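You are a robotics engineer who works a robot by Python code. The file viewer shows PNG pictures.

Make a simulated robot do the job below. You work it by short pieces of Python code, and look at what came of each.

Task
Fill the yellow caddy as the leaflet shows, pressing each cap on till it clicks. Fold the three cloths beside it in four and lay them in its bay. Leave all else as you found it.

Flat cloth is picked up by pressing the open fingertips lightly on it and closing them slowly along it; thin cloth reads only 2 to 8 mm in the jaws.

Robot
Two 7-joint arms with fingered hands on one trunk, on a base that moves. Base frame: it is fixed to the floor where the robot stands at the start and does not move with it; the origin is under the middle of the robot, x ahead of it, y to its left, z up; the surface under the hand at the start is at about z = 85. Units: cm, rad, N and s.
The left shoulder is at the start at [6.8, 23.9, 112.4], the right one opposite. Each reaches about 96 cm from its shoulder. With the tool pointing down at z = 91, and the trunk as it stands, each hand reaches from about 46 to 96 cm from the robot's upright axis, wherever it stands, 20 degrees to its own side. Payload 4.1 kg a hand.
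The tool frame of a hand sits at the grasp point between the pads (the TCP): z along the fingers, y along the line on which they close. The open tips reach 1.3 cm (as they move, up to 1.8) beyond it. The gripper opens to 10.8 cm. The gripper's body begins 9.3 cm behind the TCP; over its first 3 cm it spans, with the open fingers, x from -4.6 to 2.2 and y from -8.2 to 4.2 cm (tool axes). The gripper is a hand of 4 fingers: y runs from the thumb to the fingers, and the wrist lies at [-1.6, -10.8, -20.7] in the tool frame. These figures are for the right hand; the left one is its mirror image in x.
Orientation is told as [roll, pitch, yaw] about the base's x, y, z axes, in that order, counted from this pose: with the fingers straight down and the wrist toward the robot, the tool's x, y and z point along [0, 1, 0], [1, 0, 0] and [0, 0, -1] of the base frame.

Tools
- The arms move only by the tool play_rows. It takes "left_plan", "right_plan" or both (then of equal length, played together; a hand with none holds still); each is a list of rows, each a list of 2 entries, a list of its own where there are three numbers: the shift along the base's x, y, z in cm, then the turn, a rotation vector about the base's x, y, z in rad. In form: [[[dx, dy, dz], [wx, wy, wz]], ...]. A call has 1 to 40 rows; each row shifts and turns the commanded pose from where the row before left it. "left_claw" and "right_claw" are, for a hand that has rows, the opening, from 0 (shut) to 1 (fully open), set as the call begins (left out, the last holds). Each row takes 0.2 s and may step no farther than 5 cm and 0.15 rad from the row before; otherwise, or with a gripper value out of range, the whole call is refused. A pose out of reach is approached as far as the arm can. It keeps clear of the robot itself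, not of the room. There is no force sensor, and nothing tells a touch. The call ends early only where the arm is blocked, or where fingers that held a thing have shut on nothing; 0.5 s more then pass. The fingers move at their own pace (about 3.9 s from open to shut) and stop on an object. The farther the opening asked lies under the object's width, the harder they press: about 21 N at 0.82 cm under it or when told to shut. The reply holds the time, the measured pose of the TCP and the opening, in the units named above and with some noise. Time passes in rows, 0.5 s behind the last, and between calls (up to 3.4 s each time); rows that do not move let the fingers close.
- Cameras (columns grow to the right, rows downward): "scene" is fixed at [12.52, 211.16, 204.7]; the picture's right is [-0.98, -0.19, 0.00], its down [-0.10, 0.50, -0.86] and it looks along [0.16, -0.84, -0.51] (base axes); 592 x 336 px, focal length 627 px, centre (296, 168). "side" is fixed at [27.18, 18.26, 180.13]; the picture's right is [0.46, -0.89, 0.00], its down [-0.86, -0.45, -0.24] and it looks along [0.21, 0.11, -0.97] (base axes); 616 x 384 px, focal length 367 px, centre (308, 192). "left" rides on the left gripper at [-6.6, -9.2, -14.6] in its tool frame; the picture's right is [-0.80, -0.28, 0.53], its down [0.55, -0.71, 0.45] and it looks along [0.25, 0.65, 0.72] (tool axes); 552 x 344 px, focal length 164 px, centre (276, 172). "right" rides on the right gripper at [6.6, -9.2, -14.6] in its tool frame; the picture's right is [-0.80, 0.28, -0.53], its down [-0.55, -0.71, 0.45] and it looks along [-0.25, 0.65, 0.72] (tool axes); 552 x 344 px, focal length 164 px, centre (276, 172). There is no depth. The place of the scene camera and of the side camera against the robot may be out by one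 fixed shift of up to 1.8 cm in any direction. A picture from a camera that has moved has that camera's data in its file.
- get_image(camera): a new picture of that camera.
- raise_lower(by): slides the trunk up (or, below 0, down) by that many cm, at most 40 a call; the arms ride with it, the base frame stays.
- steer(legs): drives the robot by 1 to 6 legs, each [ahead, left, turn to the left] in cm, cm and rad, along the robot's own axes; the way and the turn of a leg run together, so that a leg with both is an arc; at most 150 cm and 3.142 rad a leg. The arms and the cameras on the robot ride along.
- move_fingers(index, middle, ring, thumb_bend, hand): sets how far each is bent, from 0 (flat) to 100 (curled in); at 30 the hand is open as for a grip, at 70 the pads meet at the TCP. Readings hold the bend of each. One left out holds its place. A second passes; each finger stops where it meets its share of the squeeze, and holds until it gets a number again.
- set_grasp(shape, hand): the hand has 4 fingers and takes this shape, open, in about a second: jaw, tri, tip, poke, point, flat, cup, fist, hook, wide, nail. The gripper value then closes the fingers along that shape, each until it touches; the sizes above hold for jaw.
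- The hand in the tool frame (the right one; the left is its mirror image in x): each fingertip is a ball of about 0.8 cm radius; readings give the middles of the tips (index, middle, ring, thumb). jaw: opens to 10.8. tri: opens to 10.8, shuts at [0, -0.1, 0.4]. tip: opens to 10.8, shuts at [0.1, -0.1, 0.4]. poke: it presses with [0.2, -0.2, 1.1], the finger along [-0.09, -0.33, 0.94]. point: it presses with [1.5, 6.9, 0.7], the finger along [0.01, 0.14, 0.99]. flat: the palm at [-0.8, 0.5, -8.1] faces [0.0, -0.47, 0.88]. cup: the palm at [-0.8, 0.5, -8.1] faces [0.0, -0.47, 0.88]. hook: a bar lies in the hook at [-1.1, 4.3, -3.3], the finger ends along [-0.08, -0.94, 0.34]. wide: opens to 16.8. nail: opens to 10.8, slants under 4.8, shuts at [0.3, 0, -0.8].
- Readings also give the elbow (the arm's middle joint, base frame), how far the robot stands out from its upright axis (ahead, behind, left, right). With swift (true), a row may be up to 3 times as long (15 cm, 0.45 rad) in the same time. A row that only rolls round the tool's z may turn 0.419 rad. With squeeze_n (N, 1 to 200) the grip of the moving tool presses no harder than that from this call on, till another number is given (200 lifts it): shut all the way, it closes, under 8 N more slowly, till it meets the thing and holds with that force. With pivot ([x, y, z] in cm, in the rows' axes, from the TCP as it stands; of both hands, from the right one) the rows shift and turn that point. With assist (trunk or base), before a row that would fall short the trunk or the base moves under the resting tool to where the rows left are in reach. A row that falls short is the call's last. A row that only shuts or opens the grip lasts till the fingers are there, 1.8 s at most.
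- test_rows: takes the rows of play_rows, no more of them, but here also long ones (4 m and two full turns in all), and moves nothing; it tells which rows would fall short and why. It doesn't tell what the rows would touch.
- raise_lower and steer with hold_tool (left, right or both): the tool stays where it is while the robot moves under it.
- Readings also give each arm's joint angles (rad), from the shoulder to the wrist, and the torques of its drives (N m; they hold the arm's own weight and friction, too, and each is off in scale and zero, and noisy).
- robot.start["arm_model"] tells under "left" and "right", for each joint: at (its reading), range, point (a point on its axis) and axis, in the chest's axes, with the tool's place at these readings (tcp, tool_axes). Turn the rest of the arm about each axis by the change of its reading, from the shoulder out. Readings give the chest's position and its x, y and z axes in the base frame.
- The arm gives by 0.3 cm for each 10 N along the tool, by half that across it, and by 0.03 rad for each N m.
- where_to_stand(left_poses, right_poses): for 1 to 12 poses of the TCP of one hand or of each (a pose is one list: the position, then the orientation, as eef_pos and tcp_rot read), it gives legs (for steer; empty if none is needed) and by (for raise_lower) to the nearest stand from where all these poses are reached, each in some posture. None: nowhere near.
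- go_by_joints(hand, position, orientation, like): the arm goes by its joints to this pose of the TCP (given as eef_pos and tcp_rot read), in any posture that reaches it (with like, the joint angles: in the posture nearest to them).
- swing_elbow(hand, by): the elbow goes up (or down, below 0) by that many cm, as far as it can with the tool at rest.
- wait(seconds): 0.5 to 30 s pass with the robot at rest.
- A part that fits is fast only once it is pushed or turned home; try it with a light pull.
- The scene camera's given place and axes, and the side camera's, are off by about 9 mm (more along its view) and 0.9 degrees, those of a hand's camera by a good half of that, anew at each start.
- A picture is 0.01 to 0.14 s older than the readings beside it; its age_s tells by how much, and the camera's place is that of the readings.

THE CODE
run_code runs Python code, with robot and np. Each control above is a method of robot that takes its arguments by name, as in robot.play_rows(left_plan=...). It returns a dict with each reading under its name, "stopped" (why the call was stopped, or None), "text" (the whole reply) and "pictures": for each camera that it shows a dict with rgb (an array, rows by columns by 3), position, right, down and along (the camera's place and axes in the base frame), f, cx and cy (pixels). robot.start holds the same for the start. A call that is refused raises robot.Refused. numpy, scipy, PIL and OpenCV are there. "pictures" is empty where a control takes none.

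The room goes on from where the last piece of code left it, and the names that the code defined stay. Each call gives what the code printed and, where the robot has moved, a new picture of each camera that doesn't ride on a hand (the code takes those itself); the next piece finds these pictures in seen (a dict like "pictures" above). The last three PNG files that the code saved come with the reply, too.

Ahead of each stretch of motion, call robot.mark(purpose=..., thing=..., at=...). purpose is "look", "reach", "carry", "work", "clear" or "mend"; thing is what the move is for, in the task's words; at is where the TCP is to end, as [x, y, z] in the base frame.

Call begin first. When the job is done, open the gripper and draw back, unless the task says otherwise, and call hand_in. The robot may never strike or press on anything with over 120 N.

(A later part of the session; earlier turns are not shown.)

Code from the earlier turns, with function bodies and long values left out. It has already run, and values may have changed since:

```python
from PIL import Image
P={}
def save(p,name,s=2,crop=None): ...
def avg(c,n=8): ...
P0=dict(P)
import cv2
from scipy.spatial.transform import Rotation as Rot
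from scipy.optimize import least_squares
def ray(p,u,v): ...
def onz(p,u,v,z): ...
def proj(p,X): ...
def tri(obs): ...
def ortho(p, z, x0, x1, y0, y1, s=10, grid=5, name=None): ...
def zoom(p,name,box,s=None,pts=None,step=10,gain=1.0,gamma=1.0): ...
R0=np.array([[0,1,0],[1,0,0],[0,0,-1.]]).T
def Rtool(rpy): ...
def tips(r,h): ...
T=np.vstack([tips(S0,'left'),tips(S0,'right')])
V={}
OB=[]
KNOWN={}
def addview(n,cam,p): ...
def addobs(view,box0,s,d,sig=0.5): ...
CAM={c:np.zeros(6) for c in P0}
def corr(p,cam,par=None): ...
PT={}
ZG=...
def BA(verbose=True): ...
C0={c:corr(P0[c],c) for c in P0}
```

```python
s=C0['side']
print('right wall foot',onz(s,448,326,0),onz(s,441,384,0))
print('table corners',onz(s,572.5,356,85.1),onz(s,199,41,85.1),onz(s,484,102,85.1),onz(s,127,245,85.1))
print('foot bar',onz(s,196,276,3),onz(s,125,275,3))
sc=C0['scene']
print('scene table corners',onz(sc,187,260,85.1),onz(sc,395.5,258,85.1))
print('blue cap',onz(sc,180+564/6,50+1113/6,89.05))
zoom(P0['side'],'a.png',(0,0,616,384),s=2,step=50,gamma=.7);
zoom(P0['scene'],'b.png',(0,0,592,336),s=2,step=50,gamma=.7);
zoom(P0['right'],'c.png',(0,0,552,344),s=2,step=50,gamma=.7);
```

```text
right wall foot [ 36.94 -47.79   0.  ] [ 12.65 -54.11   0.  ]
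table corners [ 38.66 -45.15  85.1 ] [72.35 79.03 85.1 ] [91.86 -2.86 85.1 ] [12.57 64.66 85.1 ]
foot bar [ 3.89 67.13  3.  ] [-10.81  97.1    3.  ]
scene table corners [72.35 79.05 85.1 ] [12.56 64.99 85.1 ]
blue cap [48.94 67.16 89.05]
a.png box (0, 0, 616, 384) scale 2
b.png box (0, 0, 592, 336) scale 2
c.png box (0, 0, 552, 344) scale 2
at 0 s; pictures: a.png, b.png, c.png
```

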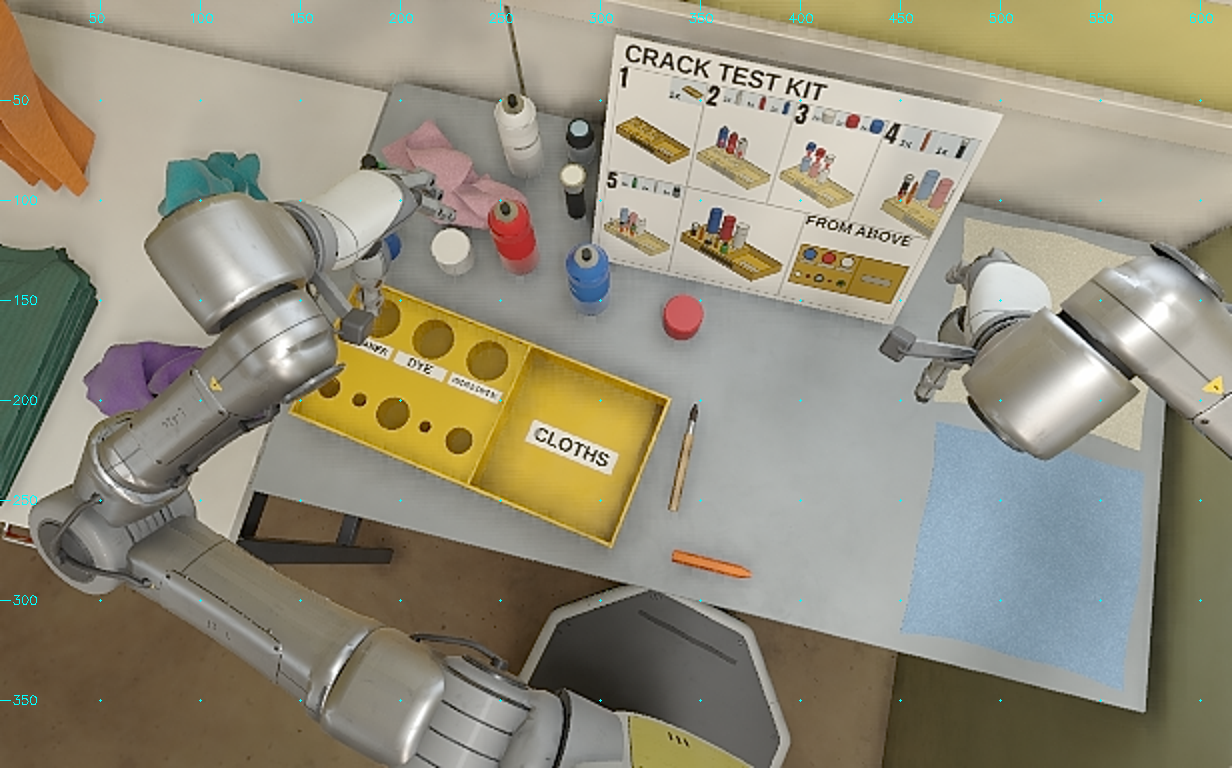

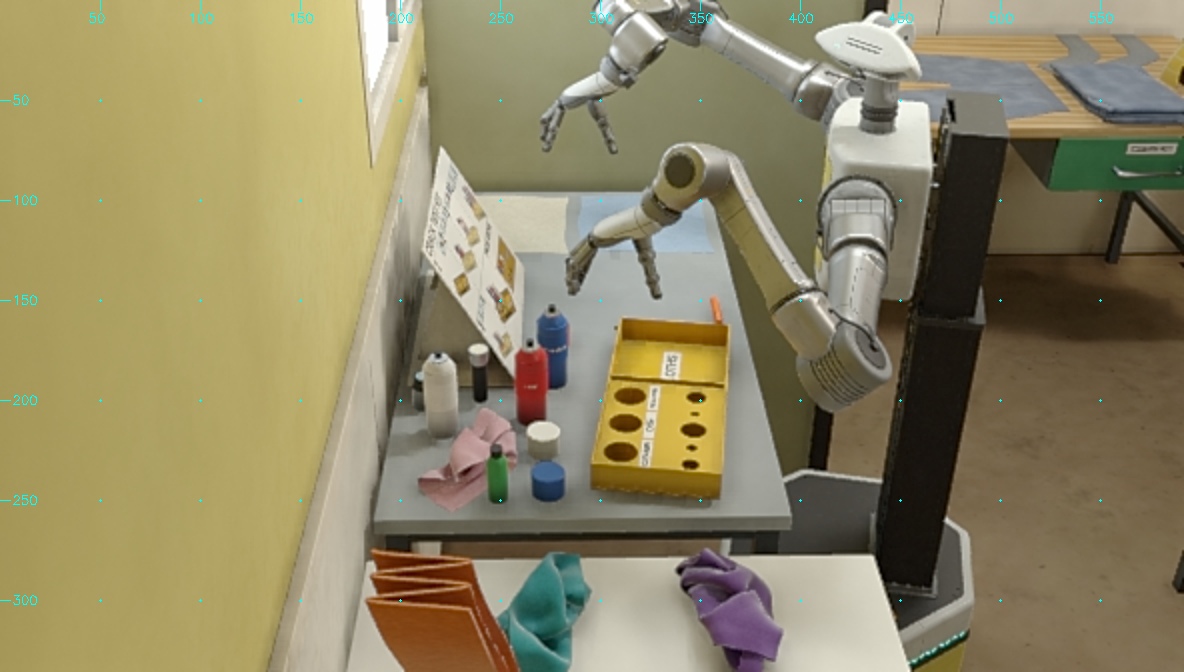

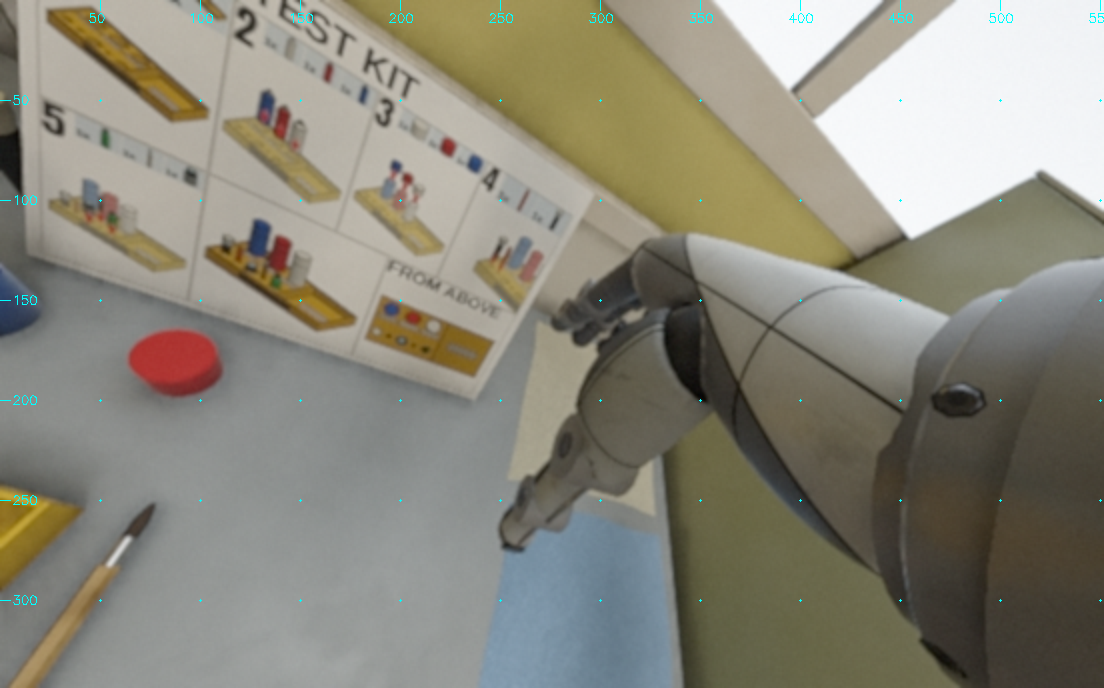

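```python
def elev(p,c,z0,z1,w=4,s=40):
    # vertical plane through c, facing the camera
    d=np.array(c[:2])-np.array(p['position'][:2]);d/=np.linalg.norm(d);e=np.array([d[1],-d[0],0])
    zs=z1-(np.arange(int((z1-z0)*s))+.5)/s; ts=-w+(np.arange(int(2*w*s))+.5)/s
    Z,Tt=np.meshgrid(zs,ts,indexing='ij')
    W=np.array([c[0],c[1],0])+Tt[...,None]*e+Z[...,None]*np.array([0,0,1.])
    uv=proj(p,W).astype(np.float32)
    im=cv2.remap(np.array(p['rgb'],np.float32),uv[...,0]-.5,uv[...,1]-.5,cv2.INTER_CUBIC)
    im=(255*np.clip(im/255,0,1)**.75).astype(np.uint8).copy()
    for z in range(int(np.ceil(z0)),int(z1)+1):
        r=int((z1-z)*s);cv2.line(im,(0,r),(8,r),(0,255,255),1);cv2.putText(im,str(z),(9,r+4),0,.35,(0,255,255),1)
        for t in range(-int(w)+1,int(w)): cv2.circle(im,(int((t+w)*s),r),1,(0,255,255) if t else (255,0,255),-1)
    return im
ims=[elev(C0['scene'],PT[k],83,102,3.6,40) for k in ['wN','rN','bN','torch','bot']]
Image.fromarray(np.hstack(ims)).save('a.png')
ims=[elev(C0['left'],PT[k],80,104,3.6,35) for k in ['rN','bN','torch','loupe','wCap','rCap']]
Image.fromarray(np.hstack(ims)).save('b.png')
A_=np.array([np.cos(.234),np.sin(.234),0]);B_=np.array([-np.sin(.234),np.cos(.234),0]);O_=np.array([38.66,-45.15,0])
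def tab(X): X=np.asarray(X)-O_; return np.array([X@A_,X@B_,X[...,2]]).T
def onplane(p,u,v,n,X0):
    d=ray(p,u,v);o=p['position'];return o+d*((X0-o)@n)/(d@n)
for uv in [(520,86),(552,107),(420,135)]: print(tab(onplane(C0['right'],*uv,B_,O_-2.5*B_)))
print('partition end',tab(onplane(C0['scene'],405,225,B_,O_-2.5*B_)))
print(robot.get_image(camera='left').keys())
```

```text
[ 62.26  -2.5  137.91]
[ 54.54  -2.5  137.98]
[ 63.08  -2.5  119.81]
partition end [-30.42  -2.5   10.5 ]
dict_keys(['stopped', 'text', 'taken', 'pictures'])
at 0 s; pictures: a.png, b.png
```

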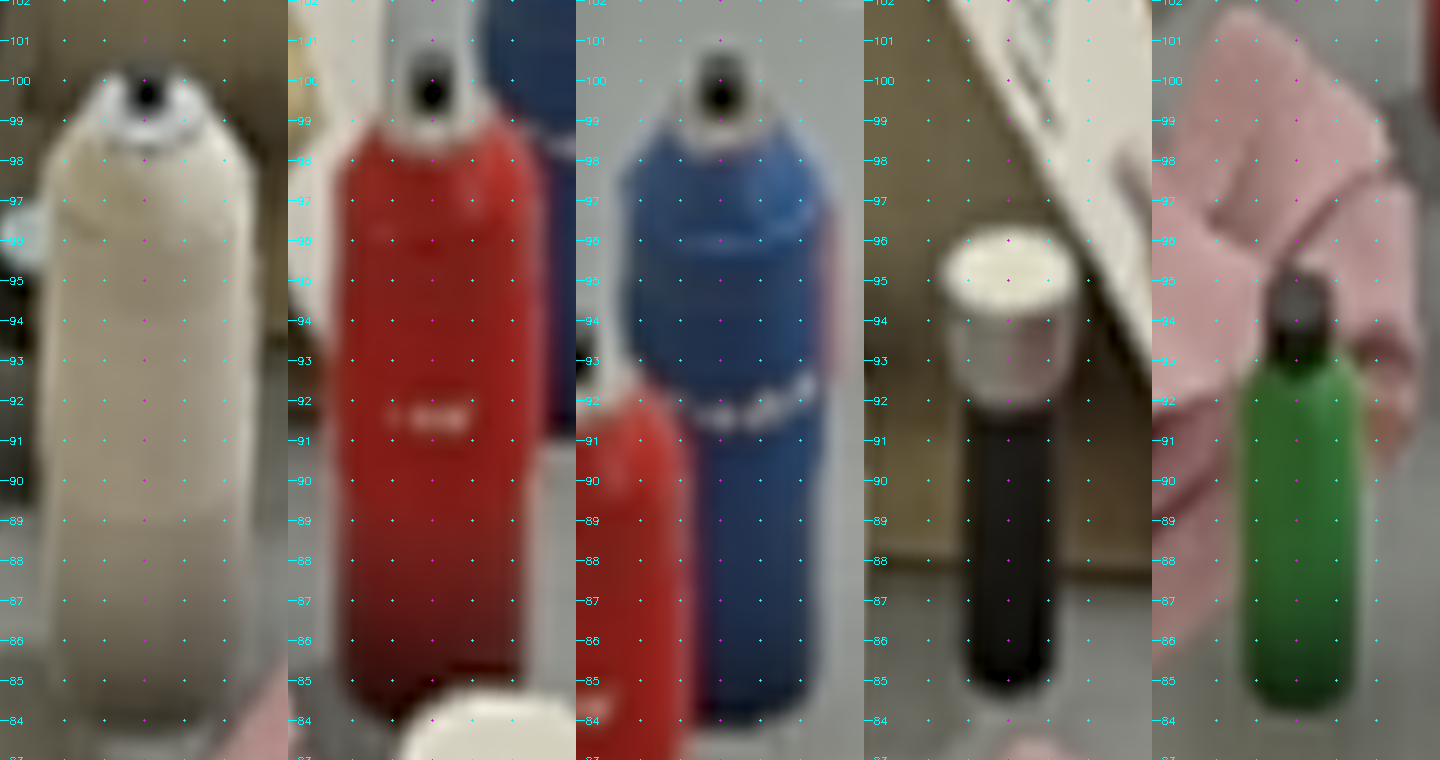

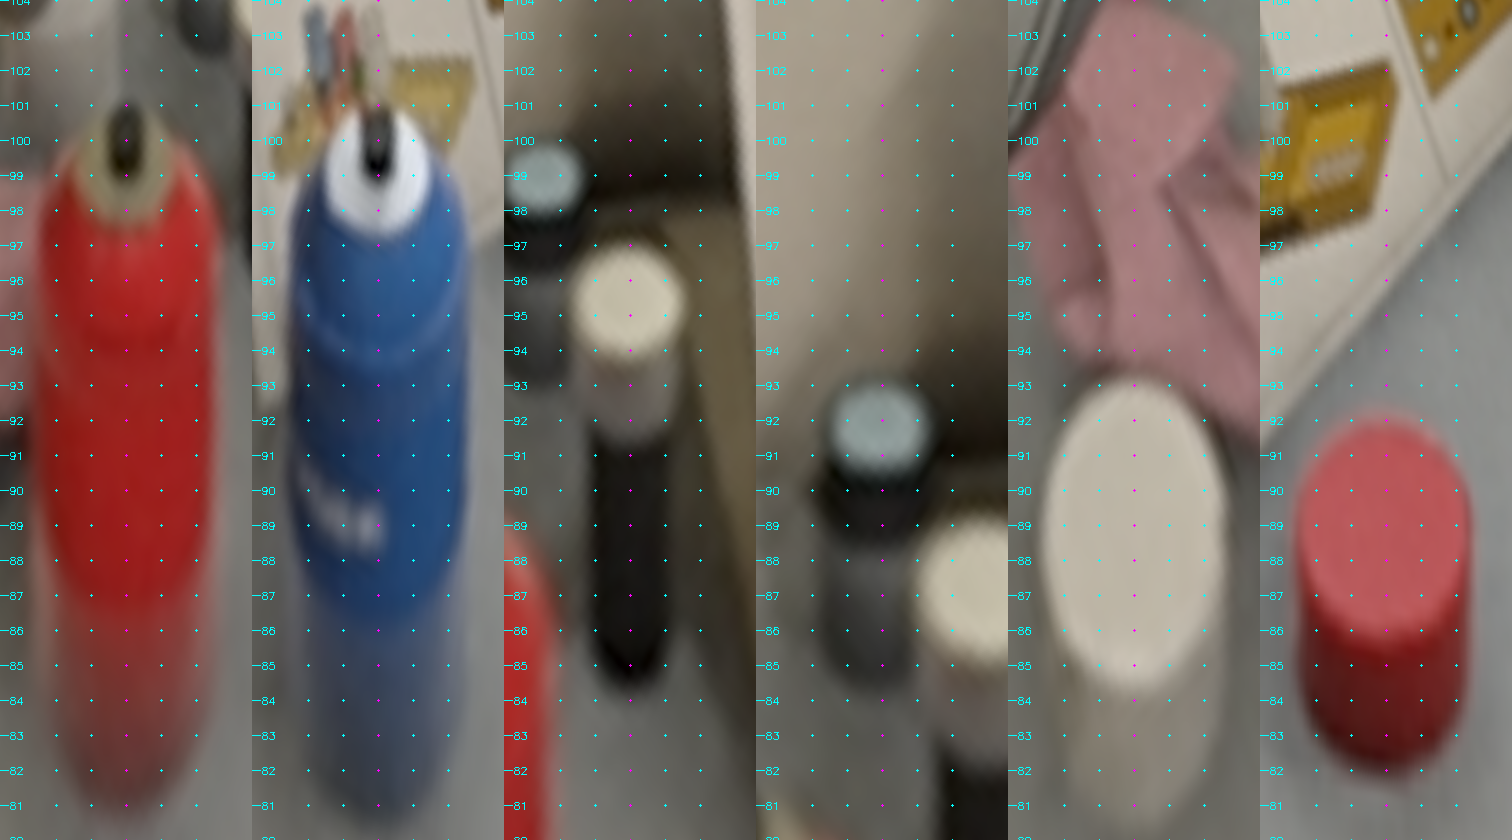

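```python
AM=robot.start['arm_model']
def fk(h,q,chest=None):
    m=AM[h];R=np.eye(3);t=np.zeros(3);pts=[];ax=[]
    for i in range(7):
        a=np.array(m['axis'][i]);p=np.array(m['point'][i]);a=a/np.linalg.norm(a)
        pts.append(R@p+t);ax.append(R@a)
        Ri=Rot.from_rotvec(a*(q[i]-m['at'][i])).as_matrix()
        t=R@(p-Ri@p)+t;R=R@Ri
    tcp=R@np.array(m['tcp'])+t;Rt=R@np.array(m['tool_axes']).T
    pts=np.array(pts);ax=np.array(ax)
    if chest is not None:
        c,Rc=chest;return Rc@tcp+c,Rc@Rt,pts@Rc.T+c,ax@Rc.T
    return tcp,Rt,pts,ax
def chest(r): return (np.array(r['chest position']),np.array(r['chest axes']).T)
LAST=dict(robot.start)
def ik(h,pos,R,q0,ch,w=0.02,qref=None):
    lo,hi=np.array(AM[h]['range']).T;qref=np.array(q0 if qref is None else qref)
    def f(q):
        t,Rt,_,_=fk(h,q,ch)
        return np.concatenate([t-pos,30*Rot.from_matrix(Rt@R.T).as_rotvec(),w*(q-qref)])
    s=least_squares(f,np.clip(q0,lo+.03,hi-.03),bounds=(lo+.02,hi-.02))
    return s.x,np.linalg.norm(s.fun[:6])
def RT(yaw=0,pitch=0,roll=0):
    # degrees; roll and pitch about the hand's own heading, then yaw; pitch>0 points the fingers forward
    return (Rot.from_euler('z',yaw,degrees=True)*Rot.from_euler('y',-pitch,degrees=True)*Rot.from_euler('x',roll,degrees=True)).as_matrix()@R0
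def rpy(R): return Rot.from_matrix(R@R0.T).as_euler('xyz').tolist()
def meas(h,r=None):
    r=LAST if r is None else r
    return np.array(r[h+'_eef_pos']),Rtool(r[h+'_tcp_rot'])
CMD={h:meas(h) for h in('left','right')}
def gen(W,blend=2.0,start=None):
    # W: hand -> list of (pos,R or None,v[,w]); same count for both hands
    hs=list(W);n=len(W[hs[0]]);K={}
    for h in hs:
        p,R=(start or CMD)[h];K[h]=[(np.array(p,float),R)]
        for wp in W[h]:
            K[h].append((K[h][-1][0] if wp[0] is None else np.array(wp[0],float),K[h][-1][1] if wp[1] is None else wp[1]))
    ts=[0]
    for i in range(n):
        d=1e-3
        for h in hs:
            wp=W[h][i];v=wp[2];w=wp[3] if len(wp)>3 else 0.12
            d=max(d,np.linalg.norm(K[h][i+1][0]-K[h][i][0])/v,Rot.from_matrix(K[h][i+1][1]@K[h][i][1].T).magnitude()/w)
            if len(wp)>4: d=max(d,wp[4])
        ts.append(ts[-1]+d)
    N=int(np.ceil(ts[-1]+blend-1e-6));ts=np.array(ts)*(N-blend)/ts[-1]
    from scipy.spatial.transform import Slerp
    out={};poses={}
    for h in hs:
        Pp=np.array([k[0] for k in K[h]]);sl=Slerp(ts,Rot.from_matrix(np.array([k[1] for k in K[h]])))
        L=[K[h][0]]
        for k in range(1,N+1):
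            tt=np.clip(k-np.linspace(0,blend,21),0,ts[-1])
            L.append((np.array([np.interp(tt,ts,Pp[:,j]).mean() for j in range(3)]),sl(tt).mean().as_matrix()))
        out[h]=[[(L[k+1][0]-L[k][0]).tolist(),Rot.from_matrix(L[k+1][1]@L[k][1].T).as_rotvec().tolist()] for k in range(N)]
        poses[h]=L
    return out,poses
def brief(r,hs=('left','right')):
    for h in hs:
        p,R=meas(h,r)
        print(h,'pos',p,'err',p-CMD[h][0],'rot err',np.degrees(Rot.from_matrix(R@CMD[h][1].T).as_rotvec()),'gap',r[h+'_finger_gap'],'bend',r[h+'_bend'],'elbow',r[h+'_elbow'])
    if r.get('stopped'): print('STOPPED',r['stopped'])
def upd(r):
    global LAST
    LAST=dict(LAST);LAST.update({k:v for k,v in r.items() if k!='pictures'});return r
def play(rows,poses,claw=None,quiet=False,**kw):
    hs=list(rows);N=len(rows[hs[0]]);nch=int(np.ceil(N/40));cuts=np.linspace(0,N,nch+1).astype(int)
    for i in range(nch):
        a={h+'_plan':rows[h][cuts[i]:cuts[i+1]] for h in hs}
        if claw and i==0: a.update({h+'_claw':float(np.clip(c,0,1)) for h,c in claw.items()})
        r=upd(robot.play_rows(**a,**kw))
        for h in hs: CMD[h]=poses[h][cuts[i+1]]
        if r['stopped']:
            print(r['text'][:700]);brief(r,hs)
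            for h in hs: CMD[h]=meas(h,r)
            raise RuntimeError('stopped')
    if not quiet: print(N,'rows');brief(r,hs)
    return r
def go(h,W,gap=None,blend=2.0,**kw):
    rows,poses=gen({h:W},blend)
    return play(rows,poses,None if gap is None else {h:gap/10.8},**kw)
def go2(WL,WR,gap=None,blend=2.0,**kw):
    rows,poses=gen({'left':WL,'right':WR},blend)
    if gap is not None and np.isscalar(gap): gap=(gap,gap)
    return play(rows,poses,None if gap is None else {'left':gap[0]/10.8,'right':gap[1]/10.8},**kw)
def grip(h,gap,n=1,**kw):
    hs=[h] if isinstance(h,str) else list(h)
    return play({x:[[[0,0,0],[0,0,0]]]*n for x in hs},{x:[CMD[x]]*(n+1) for x in hs},{x:gap/10.8 for x in hs},**kw)
def test(W):
    a={}
    for h in W:
        p,R=CMD[h];rows=[]
        for wp in W[h]:
            p2=p if wp[0] is None else np.array(wp[0],float);R2=R if wp[1] is None else wp[1]
            rows.append([(p2-p).tolist(),Rot.from_matrix(R2@R.T).as_rotvec().tolist()]);p,R=p2,R2
        a[h+'_plan']=rows
    r=robot.test_rows(**a);print(r['text']);return r
for yaw in (13,30):
    R=RT(yaw)
    r=test({'left':[([69.2,55.8,106],R),([69.2,55.8,95],R),([69.2,55.8,112],R),([40.4,45.2,105],R),([40.4,45.2,95],R),([39,60.4,95],R),([57.6,25.6,100],R),([57.6,25.6,88],R),([29.8,43.3,105],R),([29.8,43.3,92],R),([28.2,61.2,93],R)]})
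print(r.keys())
```

```text
left hand would fall short: row 4, 5, 8, 9, 10, 11 (row 4: joint 4 at its end (1 is at the shoulder); short by 1.0 cm and 0.0 rad; another posture of the arm reaches the last pose; with assist the robot looks for a place from which the rows are in reach)
left fingertips at the last pose, as now bent (base frame): [[34.2, 61.6, 92.7], [33.9, 63.5, 92.7], [33.5, 65.2, 93.1], [22.0, 60.4, 92.9]]
left hand would fall short: row 4, 5, 6, 8, 9, 10, 11 (row 4: joint 4 at its end (1 is at the shoulder); short by 2.1 cm and 0.0 rad; another posture of the arm reaches the last pose; with assist the robot looks for a place from which the rows are in reach)
left fingertips at the last pose, as now bent (base frame): [[33.8, 63.4, 92.7], [32.9, 65.1, 92.7], [32.0, 66.6, 93.1], [22.4, 58.6, 92.9]]
dict_keys(['stopped', 'text', 'left hand would fall short', 'left fingertips at the last pose, as now bent (base frame)', 'pictures'])
at 0 s; pictures: scene, side
```

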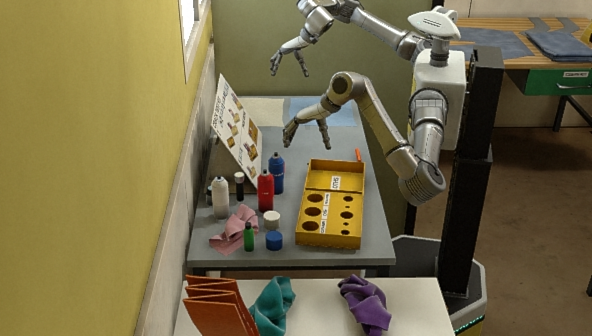

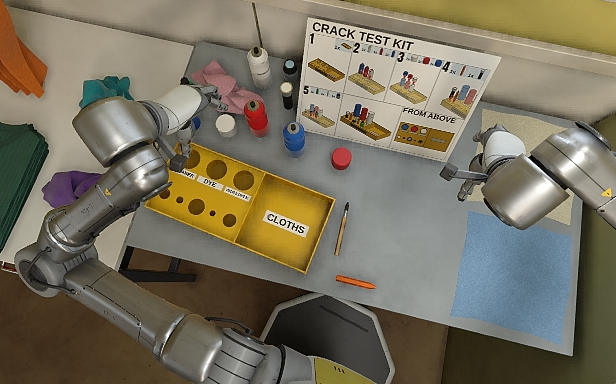

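```python
def shoulder_wrist(h,q):
    t,R,pts,ax=fk(h,q)
    def inter(i,j):
        A=np.zeros((3,3));b=np.zeros(3)
        for k in (i,j):
            M=np.eye(3)-np.outer(ax[k],ax[k]);A+=M;b+=M@pts[k]
        return np.linalg.solve(A,b)
    return inter(0,1),inter(5,6),t,R
q=np.array(AM['left']['at'])
for j4 in (0.035,0.2,0.4,0.6,1,2,2.3,2.4,2.51):
    q[3]=j4;s_,w_,t,R=shoulder_wrist('left',q);print(j4,np.linalg.norm(s_-w_),s_,R.T@(w_-t))
WR={'left':np.array([1.6,-10.8,-20.7]),'right':np.array([-1.6,-10.8,-20.7])}
poses={'wcan':([69.2,55.8,95],RT(13)),'wcanH':([69.2,55.8,108],RT(13)),'dev':([40.4,45.2,95],RT(5)),'devH':([40.4,45.2,106],RT(5)),'rcap':([57.6,25.65,88],RT(5)),
'torch':([65.8,45.8,94],RT(25)),'hTorch':([28.25,61.25,95],RT(5)),'bot':([55.9,70.4,92],RT(13)),'hBot':([29.8,43.3,92],RT(0)),'hBotH':([29.8,43.3,98],RT(0)),
'loupe':([73.9,49.4,90.5],RT(13,10)),'hLoupe':([29,52.4,91],RT(5,10)),'cray':([31,7,86],RT(13,0,35)),'hCray':([28.7,57.1,93],RT(5,0,-55)),'brush':([43,17.8,86],RT(-77,0,35)),'hBrush':([29.45,48,96],RT(5,0,-55))}
for k,(p,R) in poses.items(): print(k,np.array(p)+R@WR['left'],R[:,2])
Wp=np.array([np.array(p)+R@WR['left'] for p,R in poses.values()])
best=[]
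for x in range(-14,12,2):
  for y in range(4,36,2):
    for z in range(112,143,5):
        d=np.linalg.norm(Wp-[x,y,z],axis=1);best.append((min(d.min()-33.5,72.5-d.max()),x,y,z,d.min(),d.max()))
best.sort(reverse=True);print(np.array(best[:15]))
```

```text
0.035 72.31443254707304 [ 6.52 23.39  1.14] [  1.62 -10.82 -20.69]
0.2 73.00259409642766 [ 6.52 23.39  1.14] [  1.62 -10.82 -20.69]
0.4 73.1732691290871 [ 6.52 23.39  1.14] [  1.62 -10.82 -20.69]
0.6 72.61554369107526 [ 6.52 23.39  1.14] [  1.62 -10.82 -20.69]
1 69.34474823705891 [ 6.52 23.39  1.14] [  1.62 -10.82 -20.69]
2 49.69278979775049 [ 6.52 23.39  1.14] [  1.62 -10.82 -20.69]
2.3 41.147054401961014 [ 6.52 23.39  1.14] [  1.62 -10.82 -20.69]
2.4 38.089796799791806 [ 6.52 23.39  1.14] [  1.62 -10.82 -20.69]
2.51 34.6228075838877 [ 6.52 23.39  1.14] [  1.62 -10.82 -20.69]
wcan [ 58.32  54.93 115.7 ] [ 0.  0. -1.]
wcanH [ 58.32  54.93 128.7 ] [ 0.  0. -1.]
dev [ 29.5   45.85 115.7 ] [ 0.  0. -1.]
devH [ 29.5   45.85 126.7 ] [ 0.  0. -1.]
rcap [ 46.7  26.3 108.7] [ 0.  0. -1.]
torch [ 55.34  42.69 114.7 ] [ 0.  0. -1.]
hTorch [ 17.35  61.9  115.7 ] [ 0.  0. -1.]
bot [ 45.02  69.53 112.7 ] [ 0.  0. -1.]
hBot [ 19.   44.9 112.7] [ 0.  0. -1.]
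hBotH [ 19.   44.9 118.7] [ 0.  0. -1.]
loupe [ 59.67  47.76 109.01] [ 0.17  0.04 -0.98]
hLoupe [ 14.68  52.75 109.51] [ 0.17  0.02 -0.98]
cray [ 22.85  -5.72 103.87] [-0.13  0.56 -0.82]
hCray [ 16.38  73.96 103.56] [ 0.07 -0.82 -0.57]
brush [ 30.28  25.95 103.87] [ 0.56  0.13 -0.82]
hBrush [ 17.13  64.86 106.56] [ 0.07 -0.82 -0.57]
[[  3.21  10.    18.   142.    36.71  68.85]
 [  2.97   6.    20.   142.    36.5   69.53]
 [  2.61   8.    18.   142.    37.25  69.89]
 [  2.5   10.    14.   137.    37.02  70.  ]
 [  2.45   4.    22.   142.    35.95  69.65]
 [  2.43   8.    16.   137.    35.93  69.47]
 [  2.33   8.    20.   142.    35.83  68.42]
 [  2.3    4.    18.   137.    35.83  70.2 ]
 [  2.14  10.    16.   142.    38.2   70.36]
 [  2.14  10.    12.   132.    35.64  70.06]
 [  1.94   6.    16.   137.    36.59  70.56]
 [  1.94   6.    14.   132.    36.07  70.56]
 [  1.94   2.    24.   142.    35.62  70.56]
 [  1.89   8.    14.   132.    35.39  69.47]
 [  1.87  10.    16.   137.    35.37  68.43]]
at 0 s; pictures: none, as the robot has not moved
```

```python
robot.mark(purpose='reach',thing='white developer can',at=[69.2,55.8,95])
r=upd(robot.raise_lower(by=29,hold_tool='left'))
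print(r['text'])
CMD['left']=meas('left');CMD['right']=meas('right')
R=RT(0)
test({'left':[([69.2,55.8,106],R),([69.2,55.8,95],R),([69.2,55.8,112],R),([45,45.2,106],RT(-10)),([40.4,45.2,105],RT(-10)),([40.4,45.2,95],None),([39,60.4,95],None),([57.6,25.6,100],R),([57.6,25.6,88],R),([29.8,43.3,98],RT(-15)),([29.8,43.3,92],None),([28.2,61.2,93],R)]});
```

```text
clock: 4.7
left_eef_pos: [42.16, 50.5, 112.12]
left_tcp_rot: [0.002, 0.0, 0.0]
left_finger_gap: 10.77
left_shape: jaw
left_bend: [30.0, 30.0, 30.0, 30.0]
left_fingertips: [[-0.91, 6.16, 0.38], [1.0, 6.22, 0.41], [2.75, 6.18, -0.04], [0.78, -6.14, 0.1]]
left_joint angles: [-0.351, 0.969, 0.344, 2.367, 0.883, -1.319, 0.396]
left_joint torques: [3.97, 14.54, 7.06, 3.67, -0.93, 0.89, 0.07]
left_elbow: [-1.1, 55.8, 121.5]
right_eef_pos: [58.56, 1.13, 141.76]
right_tcp_rot: [-0.002, 0.002, 0.002]
right_finger_gap: 10.8
right_shape: jaw
right_bend: [30.0, 30.0, 30.0, 30.0]
right_fingertips: [[0.87, 6.22, 0.41], [-0.99, 6.17, 0.43], [-2.83, 6.24, -0.01], [-0.73, -6.15, 0.15]]
right_joint angles: [1.817, 0.742, -1.112, 1.663, -1.827, 1.644, -1.859]
right_joint torques: [23.32, 8.04, 9.6, -3.44, -0.14, -0.14, -0.06]
right_elbow: [43.5, -33.4, 157.7]
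trunk travel left (down, up): [-92.1, 1.9]
robot x, y, heading: [0.27, -0.09, 0.001]
stands out: [67.0, 29.0, 64.0, 40.0]
chest position: [0.41, 0.23, 141.38]
chest axes: [[1.0, 0.0, -0.0029], [0.0, 1.0, -0.0016], [0.0029, 0.0016, 1.0]]
every row is in reach
left fingertips at the last pose, as now bent (base frame): [[34.2, 60.2, 92.8], [34.3, 62.1, 92.8], [34.3, 63.9, 93.2], [22.0, 61.8, 93.0]]
at 5 s; pictures: scene, side
```

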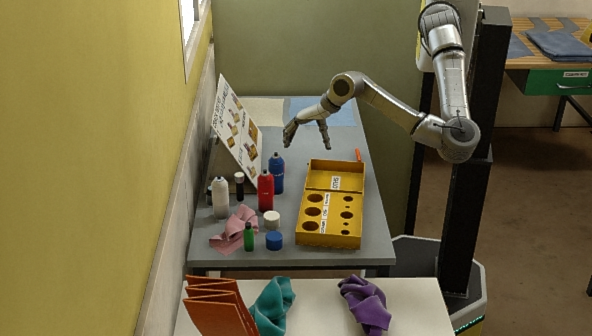

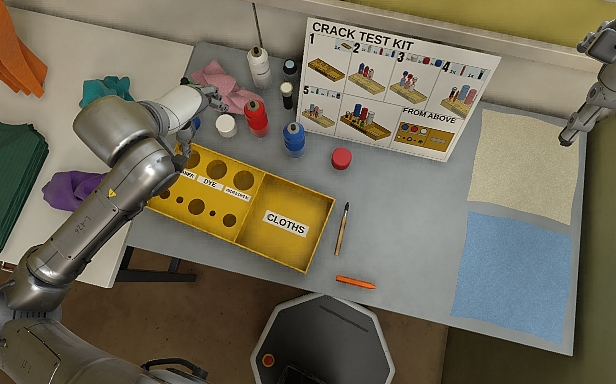

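```python
P1={c:avg(c,6) for c in ['side','right']}
r=upd(robot.set_grasp(shape='tri',hand='left'))
print(r['left_fingertips'],r['left_bend'])
go('left',[([66,55.2,110],RT(10),3.5),([69.2,55.8,104],RT(13),2)],gap=8)
print(LAST['left_fingertips'],LAST['left_joint angles'])
L1=avg('left',6);S1=avg('side',6);Sc1=avg('scene',6)
zoom(L1,'a.png',(140,0,552,344),s=3,step=20,gamma=.8,pts=proj(corr(L1,'left'),[PT[k] for k in PT]));
```

```text
[[-0.99, 6.1, 0.41], [1.0, 6.22, 0.41], [2.66, -0.7, -5.71], [0.78, -6.14, 0.1]] [30.0, 30.0, 93.0, 31.0]
13 rows
left pos [ 69.14  55.69 104.19] err [-0.06 -0.11  0.19] rot err [-0.09 -0.14 -0.28] gap 8.1 bend [40.0, 40.0, 95.0, 39.0] elbow [24.2, 51.0, 119.8]
[[-0.87, 4.65, 0.36], [1.03, 4.87, 0.38], [2.7, -0.75, -6.01], [0.52, -4.83, 0.35]] [0.421, 0.85, -0.187, 1.445, 0.649, -1.141, 0.407]
a.png box (140, 0, 552, 344) scale 3
at 9 s; pictures: scene, side, a.png
```

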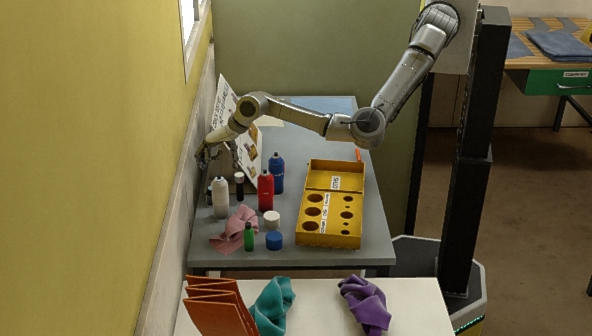

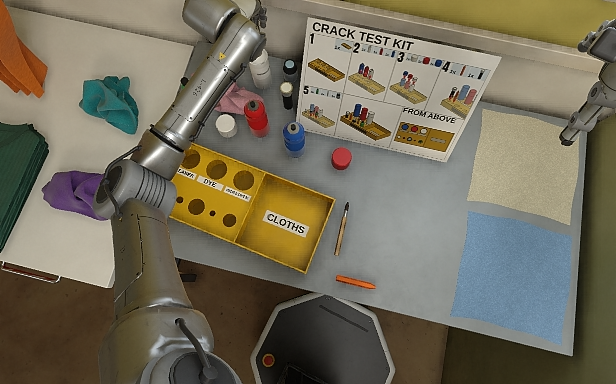

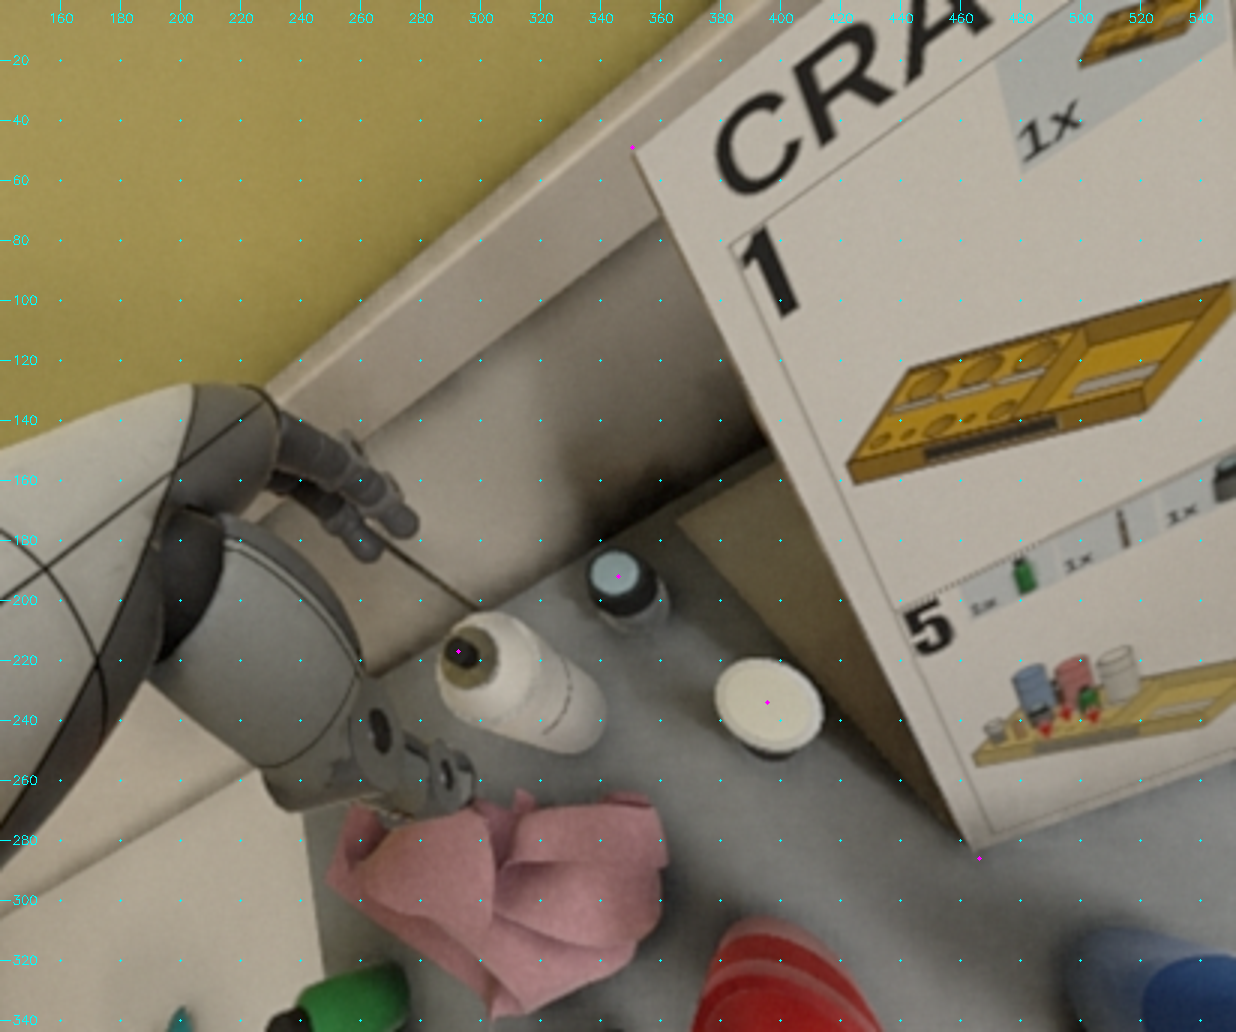

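```python
from scipy.ndimage import map_coordinates,gaussian_filter1d
def samp(p,uv):
    a=np.asarray(p['rgb'],float)
    return np.stack([map_coordinates(a[...,k],[uv[...,1]-.5,uv[...,0]-.5],order=3,mode='nearest') for k in range(3)],-1)
def edges(p,c,r,ang,w):
    rr=r+np.linspace(-w,w,41)
    D=np.stack([np.cos(ang),np.sin(ang),0*ang],-1)
    W=np.array(c)+D[:,None,:]*rr[None,:,None]
    uv=proj(p,W);I=samp(p,uv)
    H,Wd=p['rgb'].shape[:2]
    ok=((uv[...,0]>1)&(uv[...,0]<Wd-1)&(uv[...,1]>1)&(uv[...,1]<H-1)).all(1)
    g=np.linalg.norm(gaussian_filter1d(I,2,axis=1,order=1,mode='nearest'),axis=-1)
    k=g[:,1:-1].argmax(1)+1;ii=np.arange(len(ang))
    a,b,d=g[ii,k-1],g[ii,k],g[ii,k+1];off=np.clip(.5*(a-d)/(a-2*b+d-1e-9),-1,1)
    re=rr[k]+off*(rr[1]-rr[0])
    return np.array(c)+D*re[:,None],np.where(ok&(k>1)&(k<39),b,0)
def fitc(p,c,r,arc=(0,360),w=0.45,fixr=False,it=3,thr=.3):
    c=np.array(c,float);ang=np.radians(np.linspace(arc[0],arc[1],60,endpoint=False))
    for _ in range(it):
        E,g=edges(p,c,r,ang,w);m=g>thr*np.percentile(g,80)
        f=lambda x:np.linalg.norm(E[m,:2]-x[:2],axis=1)-(r if fixr else x[2])
        s=least_squares(f,[c[0],c[1],r],loss='cauchy',f_scale=.05)
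        c[:2]=s.x[:2]
        if not fixr:r=s.x[2]
    return c,r,np.median(np.abs(s.fun)),int(m.sum()),E[m]
def circ(c,r,n=24):
    a=np.linspace(0,2*np.pi,n,endpoint=False);return np.array(c)+r*np.stack([np.cos(a),np.sin(a),0*a],-1)
def addcirc(view,name,r,sig=.2,**kw):
    global OB
    cam,p=V[view];q=corr(p,cam);c,rr,e,n,E=fitc(q,PT[name],r,**kw);uv=proj(q,c)
    print(view,name,c,'d',c[:2]-PT[name][:2],'r %.3f res %.3f n %d'%(rr,e,n))
    OB=[o for o in OB if not(o[0]==view and o[1]==name)];OB.append((view,name,uv[0],uv[1],sig));return proj(q,E)
HR=dict(hCle=2.67,hDye=2.67,hDev=2.67,hTorch=1.35,hCray=.9,hLoupe=2.1,hBrush=.72,hBot=1.65)
addview('left1','left',L1);addview('side1','side',S1)
for k in ['hDye','hDev','hCray','hLoupe','hBrush','hBot']:
    addcirc('side0',k,HR[k]);addcirc('left0',k,HR[k],sig=.3)
for k in HR: addcirc('scene0',k,HR[k],w=.6)
addcirc('side1','hCle',2.67)
for v in ['side0','left0','left1','scene0']: addcirc(v,'torch',1.5,sig=.35)
for v in ['side0','left0','left1']: addcirc(v,'loupe',1.25,sig=.35,w=.35)
for v in ['side0','left0','scene0']: addcirc(v,'wCap',2.55,sig=.3)
zoom(L1,'a.png',(275,170,425,270),s=8,gamma=.8);
```

```text
side0 hDye [39.76 52.81 89.29] d [ 0.01 -0.03] r 2.676 res 0.023 n 60
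left0 hDye [39.81 52.9  89.29] d [0.07 0.07] r 2.653 res 0.017 n 60
side0 hDev [40.41 45.18 89.29] d [ 0.01 -0.05] r 2.674 res 0.017 n 60
left0 hDev [40.45 45.29 89.29] d [0.06 0.06] r 2.645 res 0.014 n 60
side0 hCray [28.63 57.07 89.3 ] d [-0.06 -0.03] r 0.877 res 0.024 n 60
left0 hCray [28.71 57.13 89.3 ] d [0.02 0.02] r 0.849 res 0.014 n 41
side0 hLoupe [29.02 52.39 89.3 ] d [ 0.03 -0.05] r 2.085 res 0.015 n 60
left0 hLoupe [29.1  52.48 89.3 ] d [0.11 0.04] r 2.054 res 0.010 n 47
side0 hBrush [29.41 47.95 89.29] d [-0.03 -0.05] r 0.710 res 0.016 n 60
left0 hBrush [29.45 48.03 89.29] d [0.   0.03] r 0.712 res 0.008 n 60
side0 hBot [29.79 43.3  89.29] d [-0.02 -0.03] r 1.673 res 0.020 n 60
left0 hBot [29.85 43.39 89.29] d [0.05 0.06] r 1.666 res 0.014 n 60
scene0 hCle [39.1  60.49 89.29] d [-0.05  0.08] r 2.601 res 0.024 n 60
scene0 hDye [39.76 52.87 89.29] d [0.01 0.04] r 2.582 res 0.038 n 60
scene0 hDev [40.41 45.29 89.29] d [0.01 0.06] r 2.589 res 0.044 n 60
scene0 hTorch [28.26 61.36 89.29] d [0.01 0.11] r 1.284 res 0.037 n 60
scene0 hCray [28.67 57.14 89.3 ] d [-0.03  0.03] r 0.824 res 0.042 n 60
scene0 hLoupe [29.05 52.48 89.3 ] d [0.06 0.04] r 1.986 res 0.028 n 60
scene0 hBrush [29.38 48.06 89.29] d [-0.06  0.06] r 0.672 res 0.034 n 60
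scene0 hBot [29.83 43.41 89.29] d [0.02 0.08] r 1.610 res 0.031 n 60
side1 hCle [39.12 60.45 89.29] d [-0.02  0.04] r 2.685 res 0.029 n 45
side0 torch [65.73 45.81 95.36] d [-0.05 -0.02] r 1.380 res 0.066 n 60
left0 torch [65.88 45.9  95.36] d [0.1  0.07] r 1.525 res 0.038 n 60
left1 torch [65.75 45.86 95.36] d [-0.02  0.02] r 1.616 res 0.012 n 60
scene0 torch [65.65 46.02 95.36] d [-0.13  0.18] r 1.590 res 0.031 n 60
side0 loupe [73.91 49.31 91.87] d [ 0.03 -0.07] r 1.199 res 0.020 n 60
left0 loupe [73.79 49.44 91.87] d [-0.09  0.06] r 1.287 res 0.030 n 60
left1 loupe [74.09 49.51 91.87] d [0.22 0.13] r 1.216 res 0.010 n 60
side0 wCap [52.03 57.37 89.  ] d [ 0.01 -0.06] r 2.561 res 0.031 n 60
left0 wCap [52.13 57.52 89.  ] d [0.11 0.08] r 2.629 res 0.030 n 60
scene0 wCap [52.  57.4 89. ] d [-0.02 -0.03] r 2.595 res 0.048 n 60
a.png box (275, 170, 425, 270) scale 8
at 9 s; pictures: a.png
```

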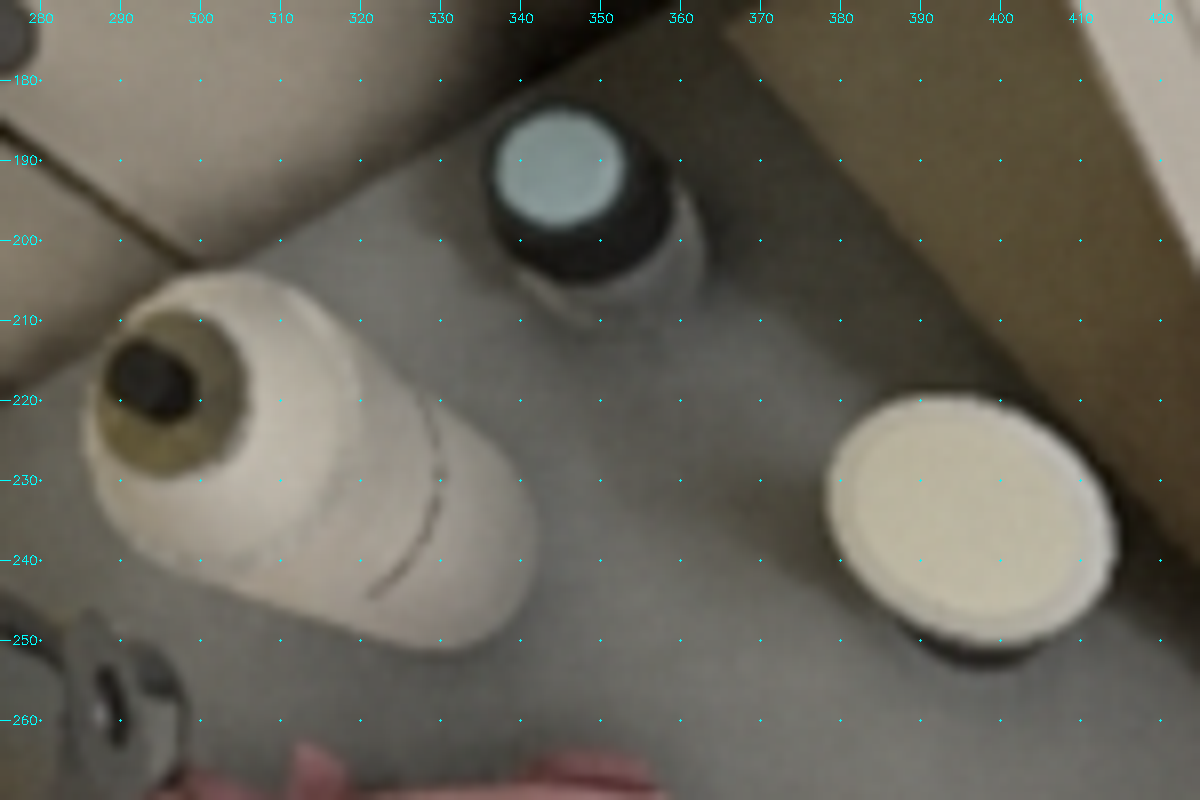

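```python
addobs('left1',(275,170),8,dict(wN=(138,368)),.6)
addobs('left1',(140,0),3,dict(lTL=(633,148),lBL=(975,850)),.8)
OB=[o for o in OB if not(o[0]=='side0' and o[1]=='Lm')]
BA()
for k in ['wN','rN','bN','torch','loupe','wCap','rCap','yNL']+list(HR): print(k,PT[k])
q=corr(L1,'left')
c=PT['wN'].copy()
pts=np.vstack([circ([c[0],c[1],z],r,30) for z,r in [(85.2,2.5),(97.2,2.5),(99.2,1.2),(100.3,.55)]])
zoom(L1,'a.png',(275,190,355,265),s=10,gamma=.8,pts=proj(q,pts));
```

```text
cost 19.758712774699344 298
scene [-0.83 -0.4  -0.82] [-0.73  0.65 -1.21]
side [-0.08  0.14  0.59] [-1.61  1.11  0.13]
left [-0.29 -0.28 -0.38] [-0.04 -0.31  0.27]
right [-0.12  0.    0.11] [0.24 0.41 0.11]
wN [ 69.41  55.84 100.08]
rN [ 56.13  49.46 100.27]
bN [ 55.31  38.11 100.3 ]
torch [65.83 45.87 95.3 ]
loupe [74.42 49.56 91.24]
wCap [52.14 57.46 88.97]
rCap [57.72 25.63 89.02]
yNL [62.99 -8.86 85.08]
hCle [39.22 60.53 89.23]
hDye [39.86 52.89 89.23]
hDev [40.51 45.26 89.22]
hTorch [28.35 61.38 89.23]
hCray [28.74 57.15 89.23]
hLoupe [29.12 52.48 89.23]
hBrush [29.48 48.03 89.22]
hBot [29.88 43.37 89.22]
a.png box (275, 190, 355, 265) scale 10
at 9 s; pictures: a.png
```

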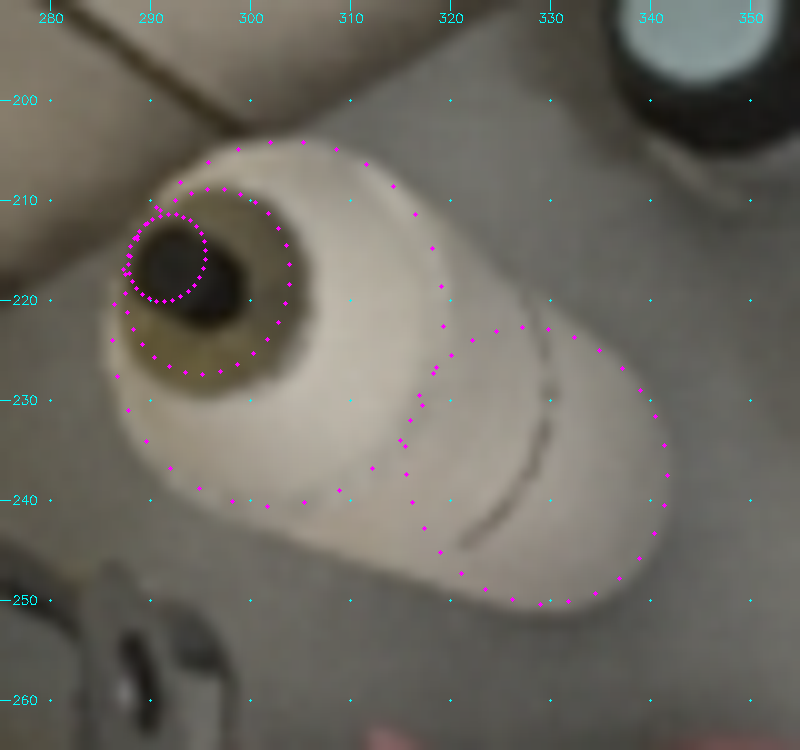

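```python
def cyledges(p,c,d,r,ts,w=.5,sides=(1,-1)):
    o=np.array(p['position']);out=[];G=[]
    for sgn in sides:
        C=c+np.outer(ts,d);v=(o-c)-((o-c)@d)*d;D=np.linalg.norm(v);v/=D;e=np.cross(d,v)*sgn
        cs=r/D;n=cs*v+np.sqrt(1-cs**2)*e
        rr=r+np.linspace(-w,w,41);W=C[:,None,:]+n*rr[None,:,None]
        uv=proj(p,W);I=samp(p,uv);H,Wd=p['rgb'].shape[:2]
        ok=((uv[...,0]>1)&(uv[...,0]<Wd-1)&(uv[...,1]>1)&(uv[...,1]<H-1)).all(1)
        g=np.linalg.norm(gaussian_filter1d(I,2,axis=1,order=1,mode='nearest'),axis=-1)
        k=g[:,1:-1].argmax(1)+1;ii=np.arange(len(ts));a,b,dd=g[ii,k-1],g[ii,k],g[ii,k+1]
        off=np.clip(.5*(a-dd)/(a-2*b+dd-1e-9),-1,1);E=C+n*(rr[k]+off*(rr[1]-rr[0]))[:,None]
        m=ok&(k>1)&(k<39)&(b>.25*np.percentile(b,80))
        out.append(E[m])
    return np.vstack(out)
def fitcyl(views,c,d,r,tilt=0.0,w=.5,it=3,fixr=True,show=None):
    # views: list of (picture, t0, t1, weight[, sides]); c: a point on the axis; tilt: prior spread (rad) of the direction
    c=np.array(c,float);d=np.array(d,float);d/=np.linalg.norm(d);d0=d.copy();c0=c.copy()
    e1=np.cross(d,[.3,.9,.1]);e1/=np.linalg.norm(e1);e2=np.cross(d,e1);x=np.zeros(5);r0=r
    for _ in range(it):
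        Es=[cyledges(v[0],c,d,r,np.linspace(v[1],v[2],25),w,*(v[4:5])) for v in views]
        def f(x):
            cc=c0+x[0]*e1+x[1]*e2;dd=d0+x[2]*e1+x[3]*e2;dd/=np.linalg.norm(dd);res=[]
            for v,E in zip(views,Es):
                o=np.array(v[0]['position']);n=np.cross(E-o,dd);n/=np.linalg.norm(n,axis=1)[:,None]
                res.append(v[3]*(np.abs(n@(cc-o))-(r0+x[4]))/.05)
            f.parts=[np.round(np.median(np.abs(a))*.05/v[3],3) if len(a) else None for a,v in zip(res,views)]
            return np.concatenate(res+[x[2:4]/max(tilt,1e-5),x[:2]/1.0,[x[4]/(1e-4 if fixr else .2)]])
        s=least_squares(f,x,loss='cauchy');x=s.x;f(x)
        c=c0+x[0]*e1+x[1]*e2;d=d0+x[2]*e1+x[3]*e2;d/=np.linalg.norm(d);r=r0+x[4]
    print('cyl',c,'dir',np.round(d,3).tolist(),'r %.2f'%r,'res',f.parts,[len(E) for E in Es])
    fitcyl.E=Es
    return c,d,r
C0={c:corr(P0[c],c) for c in P0}
up=np.array([0,0,1.])
cw,_,_=fitcyl([(corr(L1,'left'),-4,6,1),(C0['side'],-3,6,.5),(C0['scene'],-3,6,.5)],[69.3,55.85,90],up,2.5,fixr=False)
cr,_,_=fitcyl([(C0['left'],-3,6,1),(C0['side'],-3,6,.5),(C0['scene'],-3,6,.5)],[56.1,49.46,90],up,2.5,fixr=False)
cb,_,_=fitcyl([(C0['left'],-3,6,1),(C0['side'],-3,6,.5),(C0['scene'],-3,6,.5)],[55.3,38.1,90],up,2.5,fixr=False)
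R=RT(13);tgt=np.array([cw[0],cw[1],95])-R@[.12,0,0]
robot.mark(purpose='reach',thing='white developer can',at=tgt.tolist())
go('left',[(tgt+[0,0,6],R,2),(tgt,R,2)])
grip('left',0,2,squeeze_n=14)
print(LAST['left_fingertips'])
L2=avg('left',4)
zoom(L2,'a.png',(200,100,420,320),s=4,gamma=.8,step=20);
```

```text
cyl [69.27 55.79 90.  ] dir [-0.0, 0.0, 1.0] r 2.58 res [np.float64(0.02), np.float64(0.058), np.float64(0.08)] [50, 47, 45]
cyl [56.13 49.54 90.  ] dir [0.0, -0.0, 1.0] r 2.56 res [np.float64(0.052), np.float64(0.102), np.float64(0.174)] [50, 50, 50]
cyl [55.32 38.09 90.  ] dir [-0.0, -0.0, 1.0] r 2.56 res [np.float64(0.041), np.float64(0.136), np.float64(0.153)] [48, 50, 38]
7 rows
left pos [69.17 55.56 95.16] err [-0.13 -0.11  0.16] rot err [-0.11 -0.03 -0.39] gap 8.1 bend [40.0, 40.0, 95.0, 39.0] elbow [24.2, 48.4, 116.9]
2 rows
left pos [69.22 55.56 95.18] err [-0.08 -0.11  0.18] rot err [-0.11 -0.03 -0.39] gap 4.4 bend [55.0, 53.0, 100.0, 54.0] elbow [24.2, 48.4, 116.9]
[[-1.05, 2.82, 0.41], [0.86, 3.02, 0.44], [2.68, -0.64, -6.8], [0.29, -3.12, 0.3]]
a.png box (200, 100, 420, 320) scale 4
at 14 s; pictures: scene, side, a.png
```

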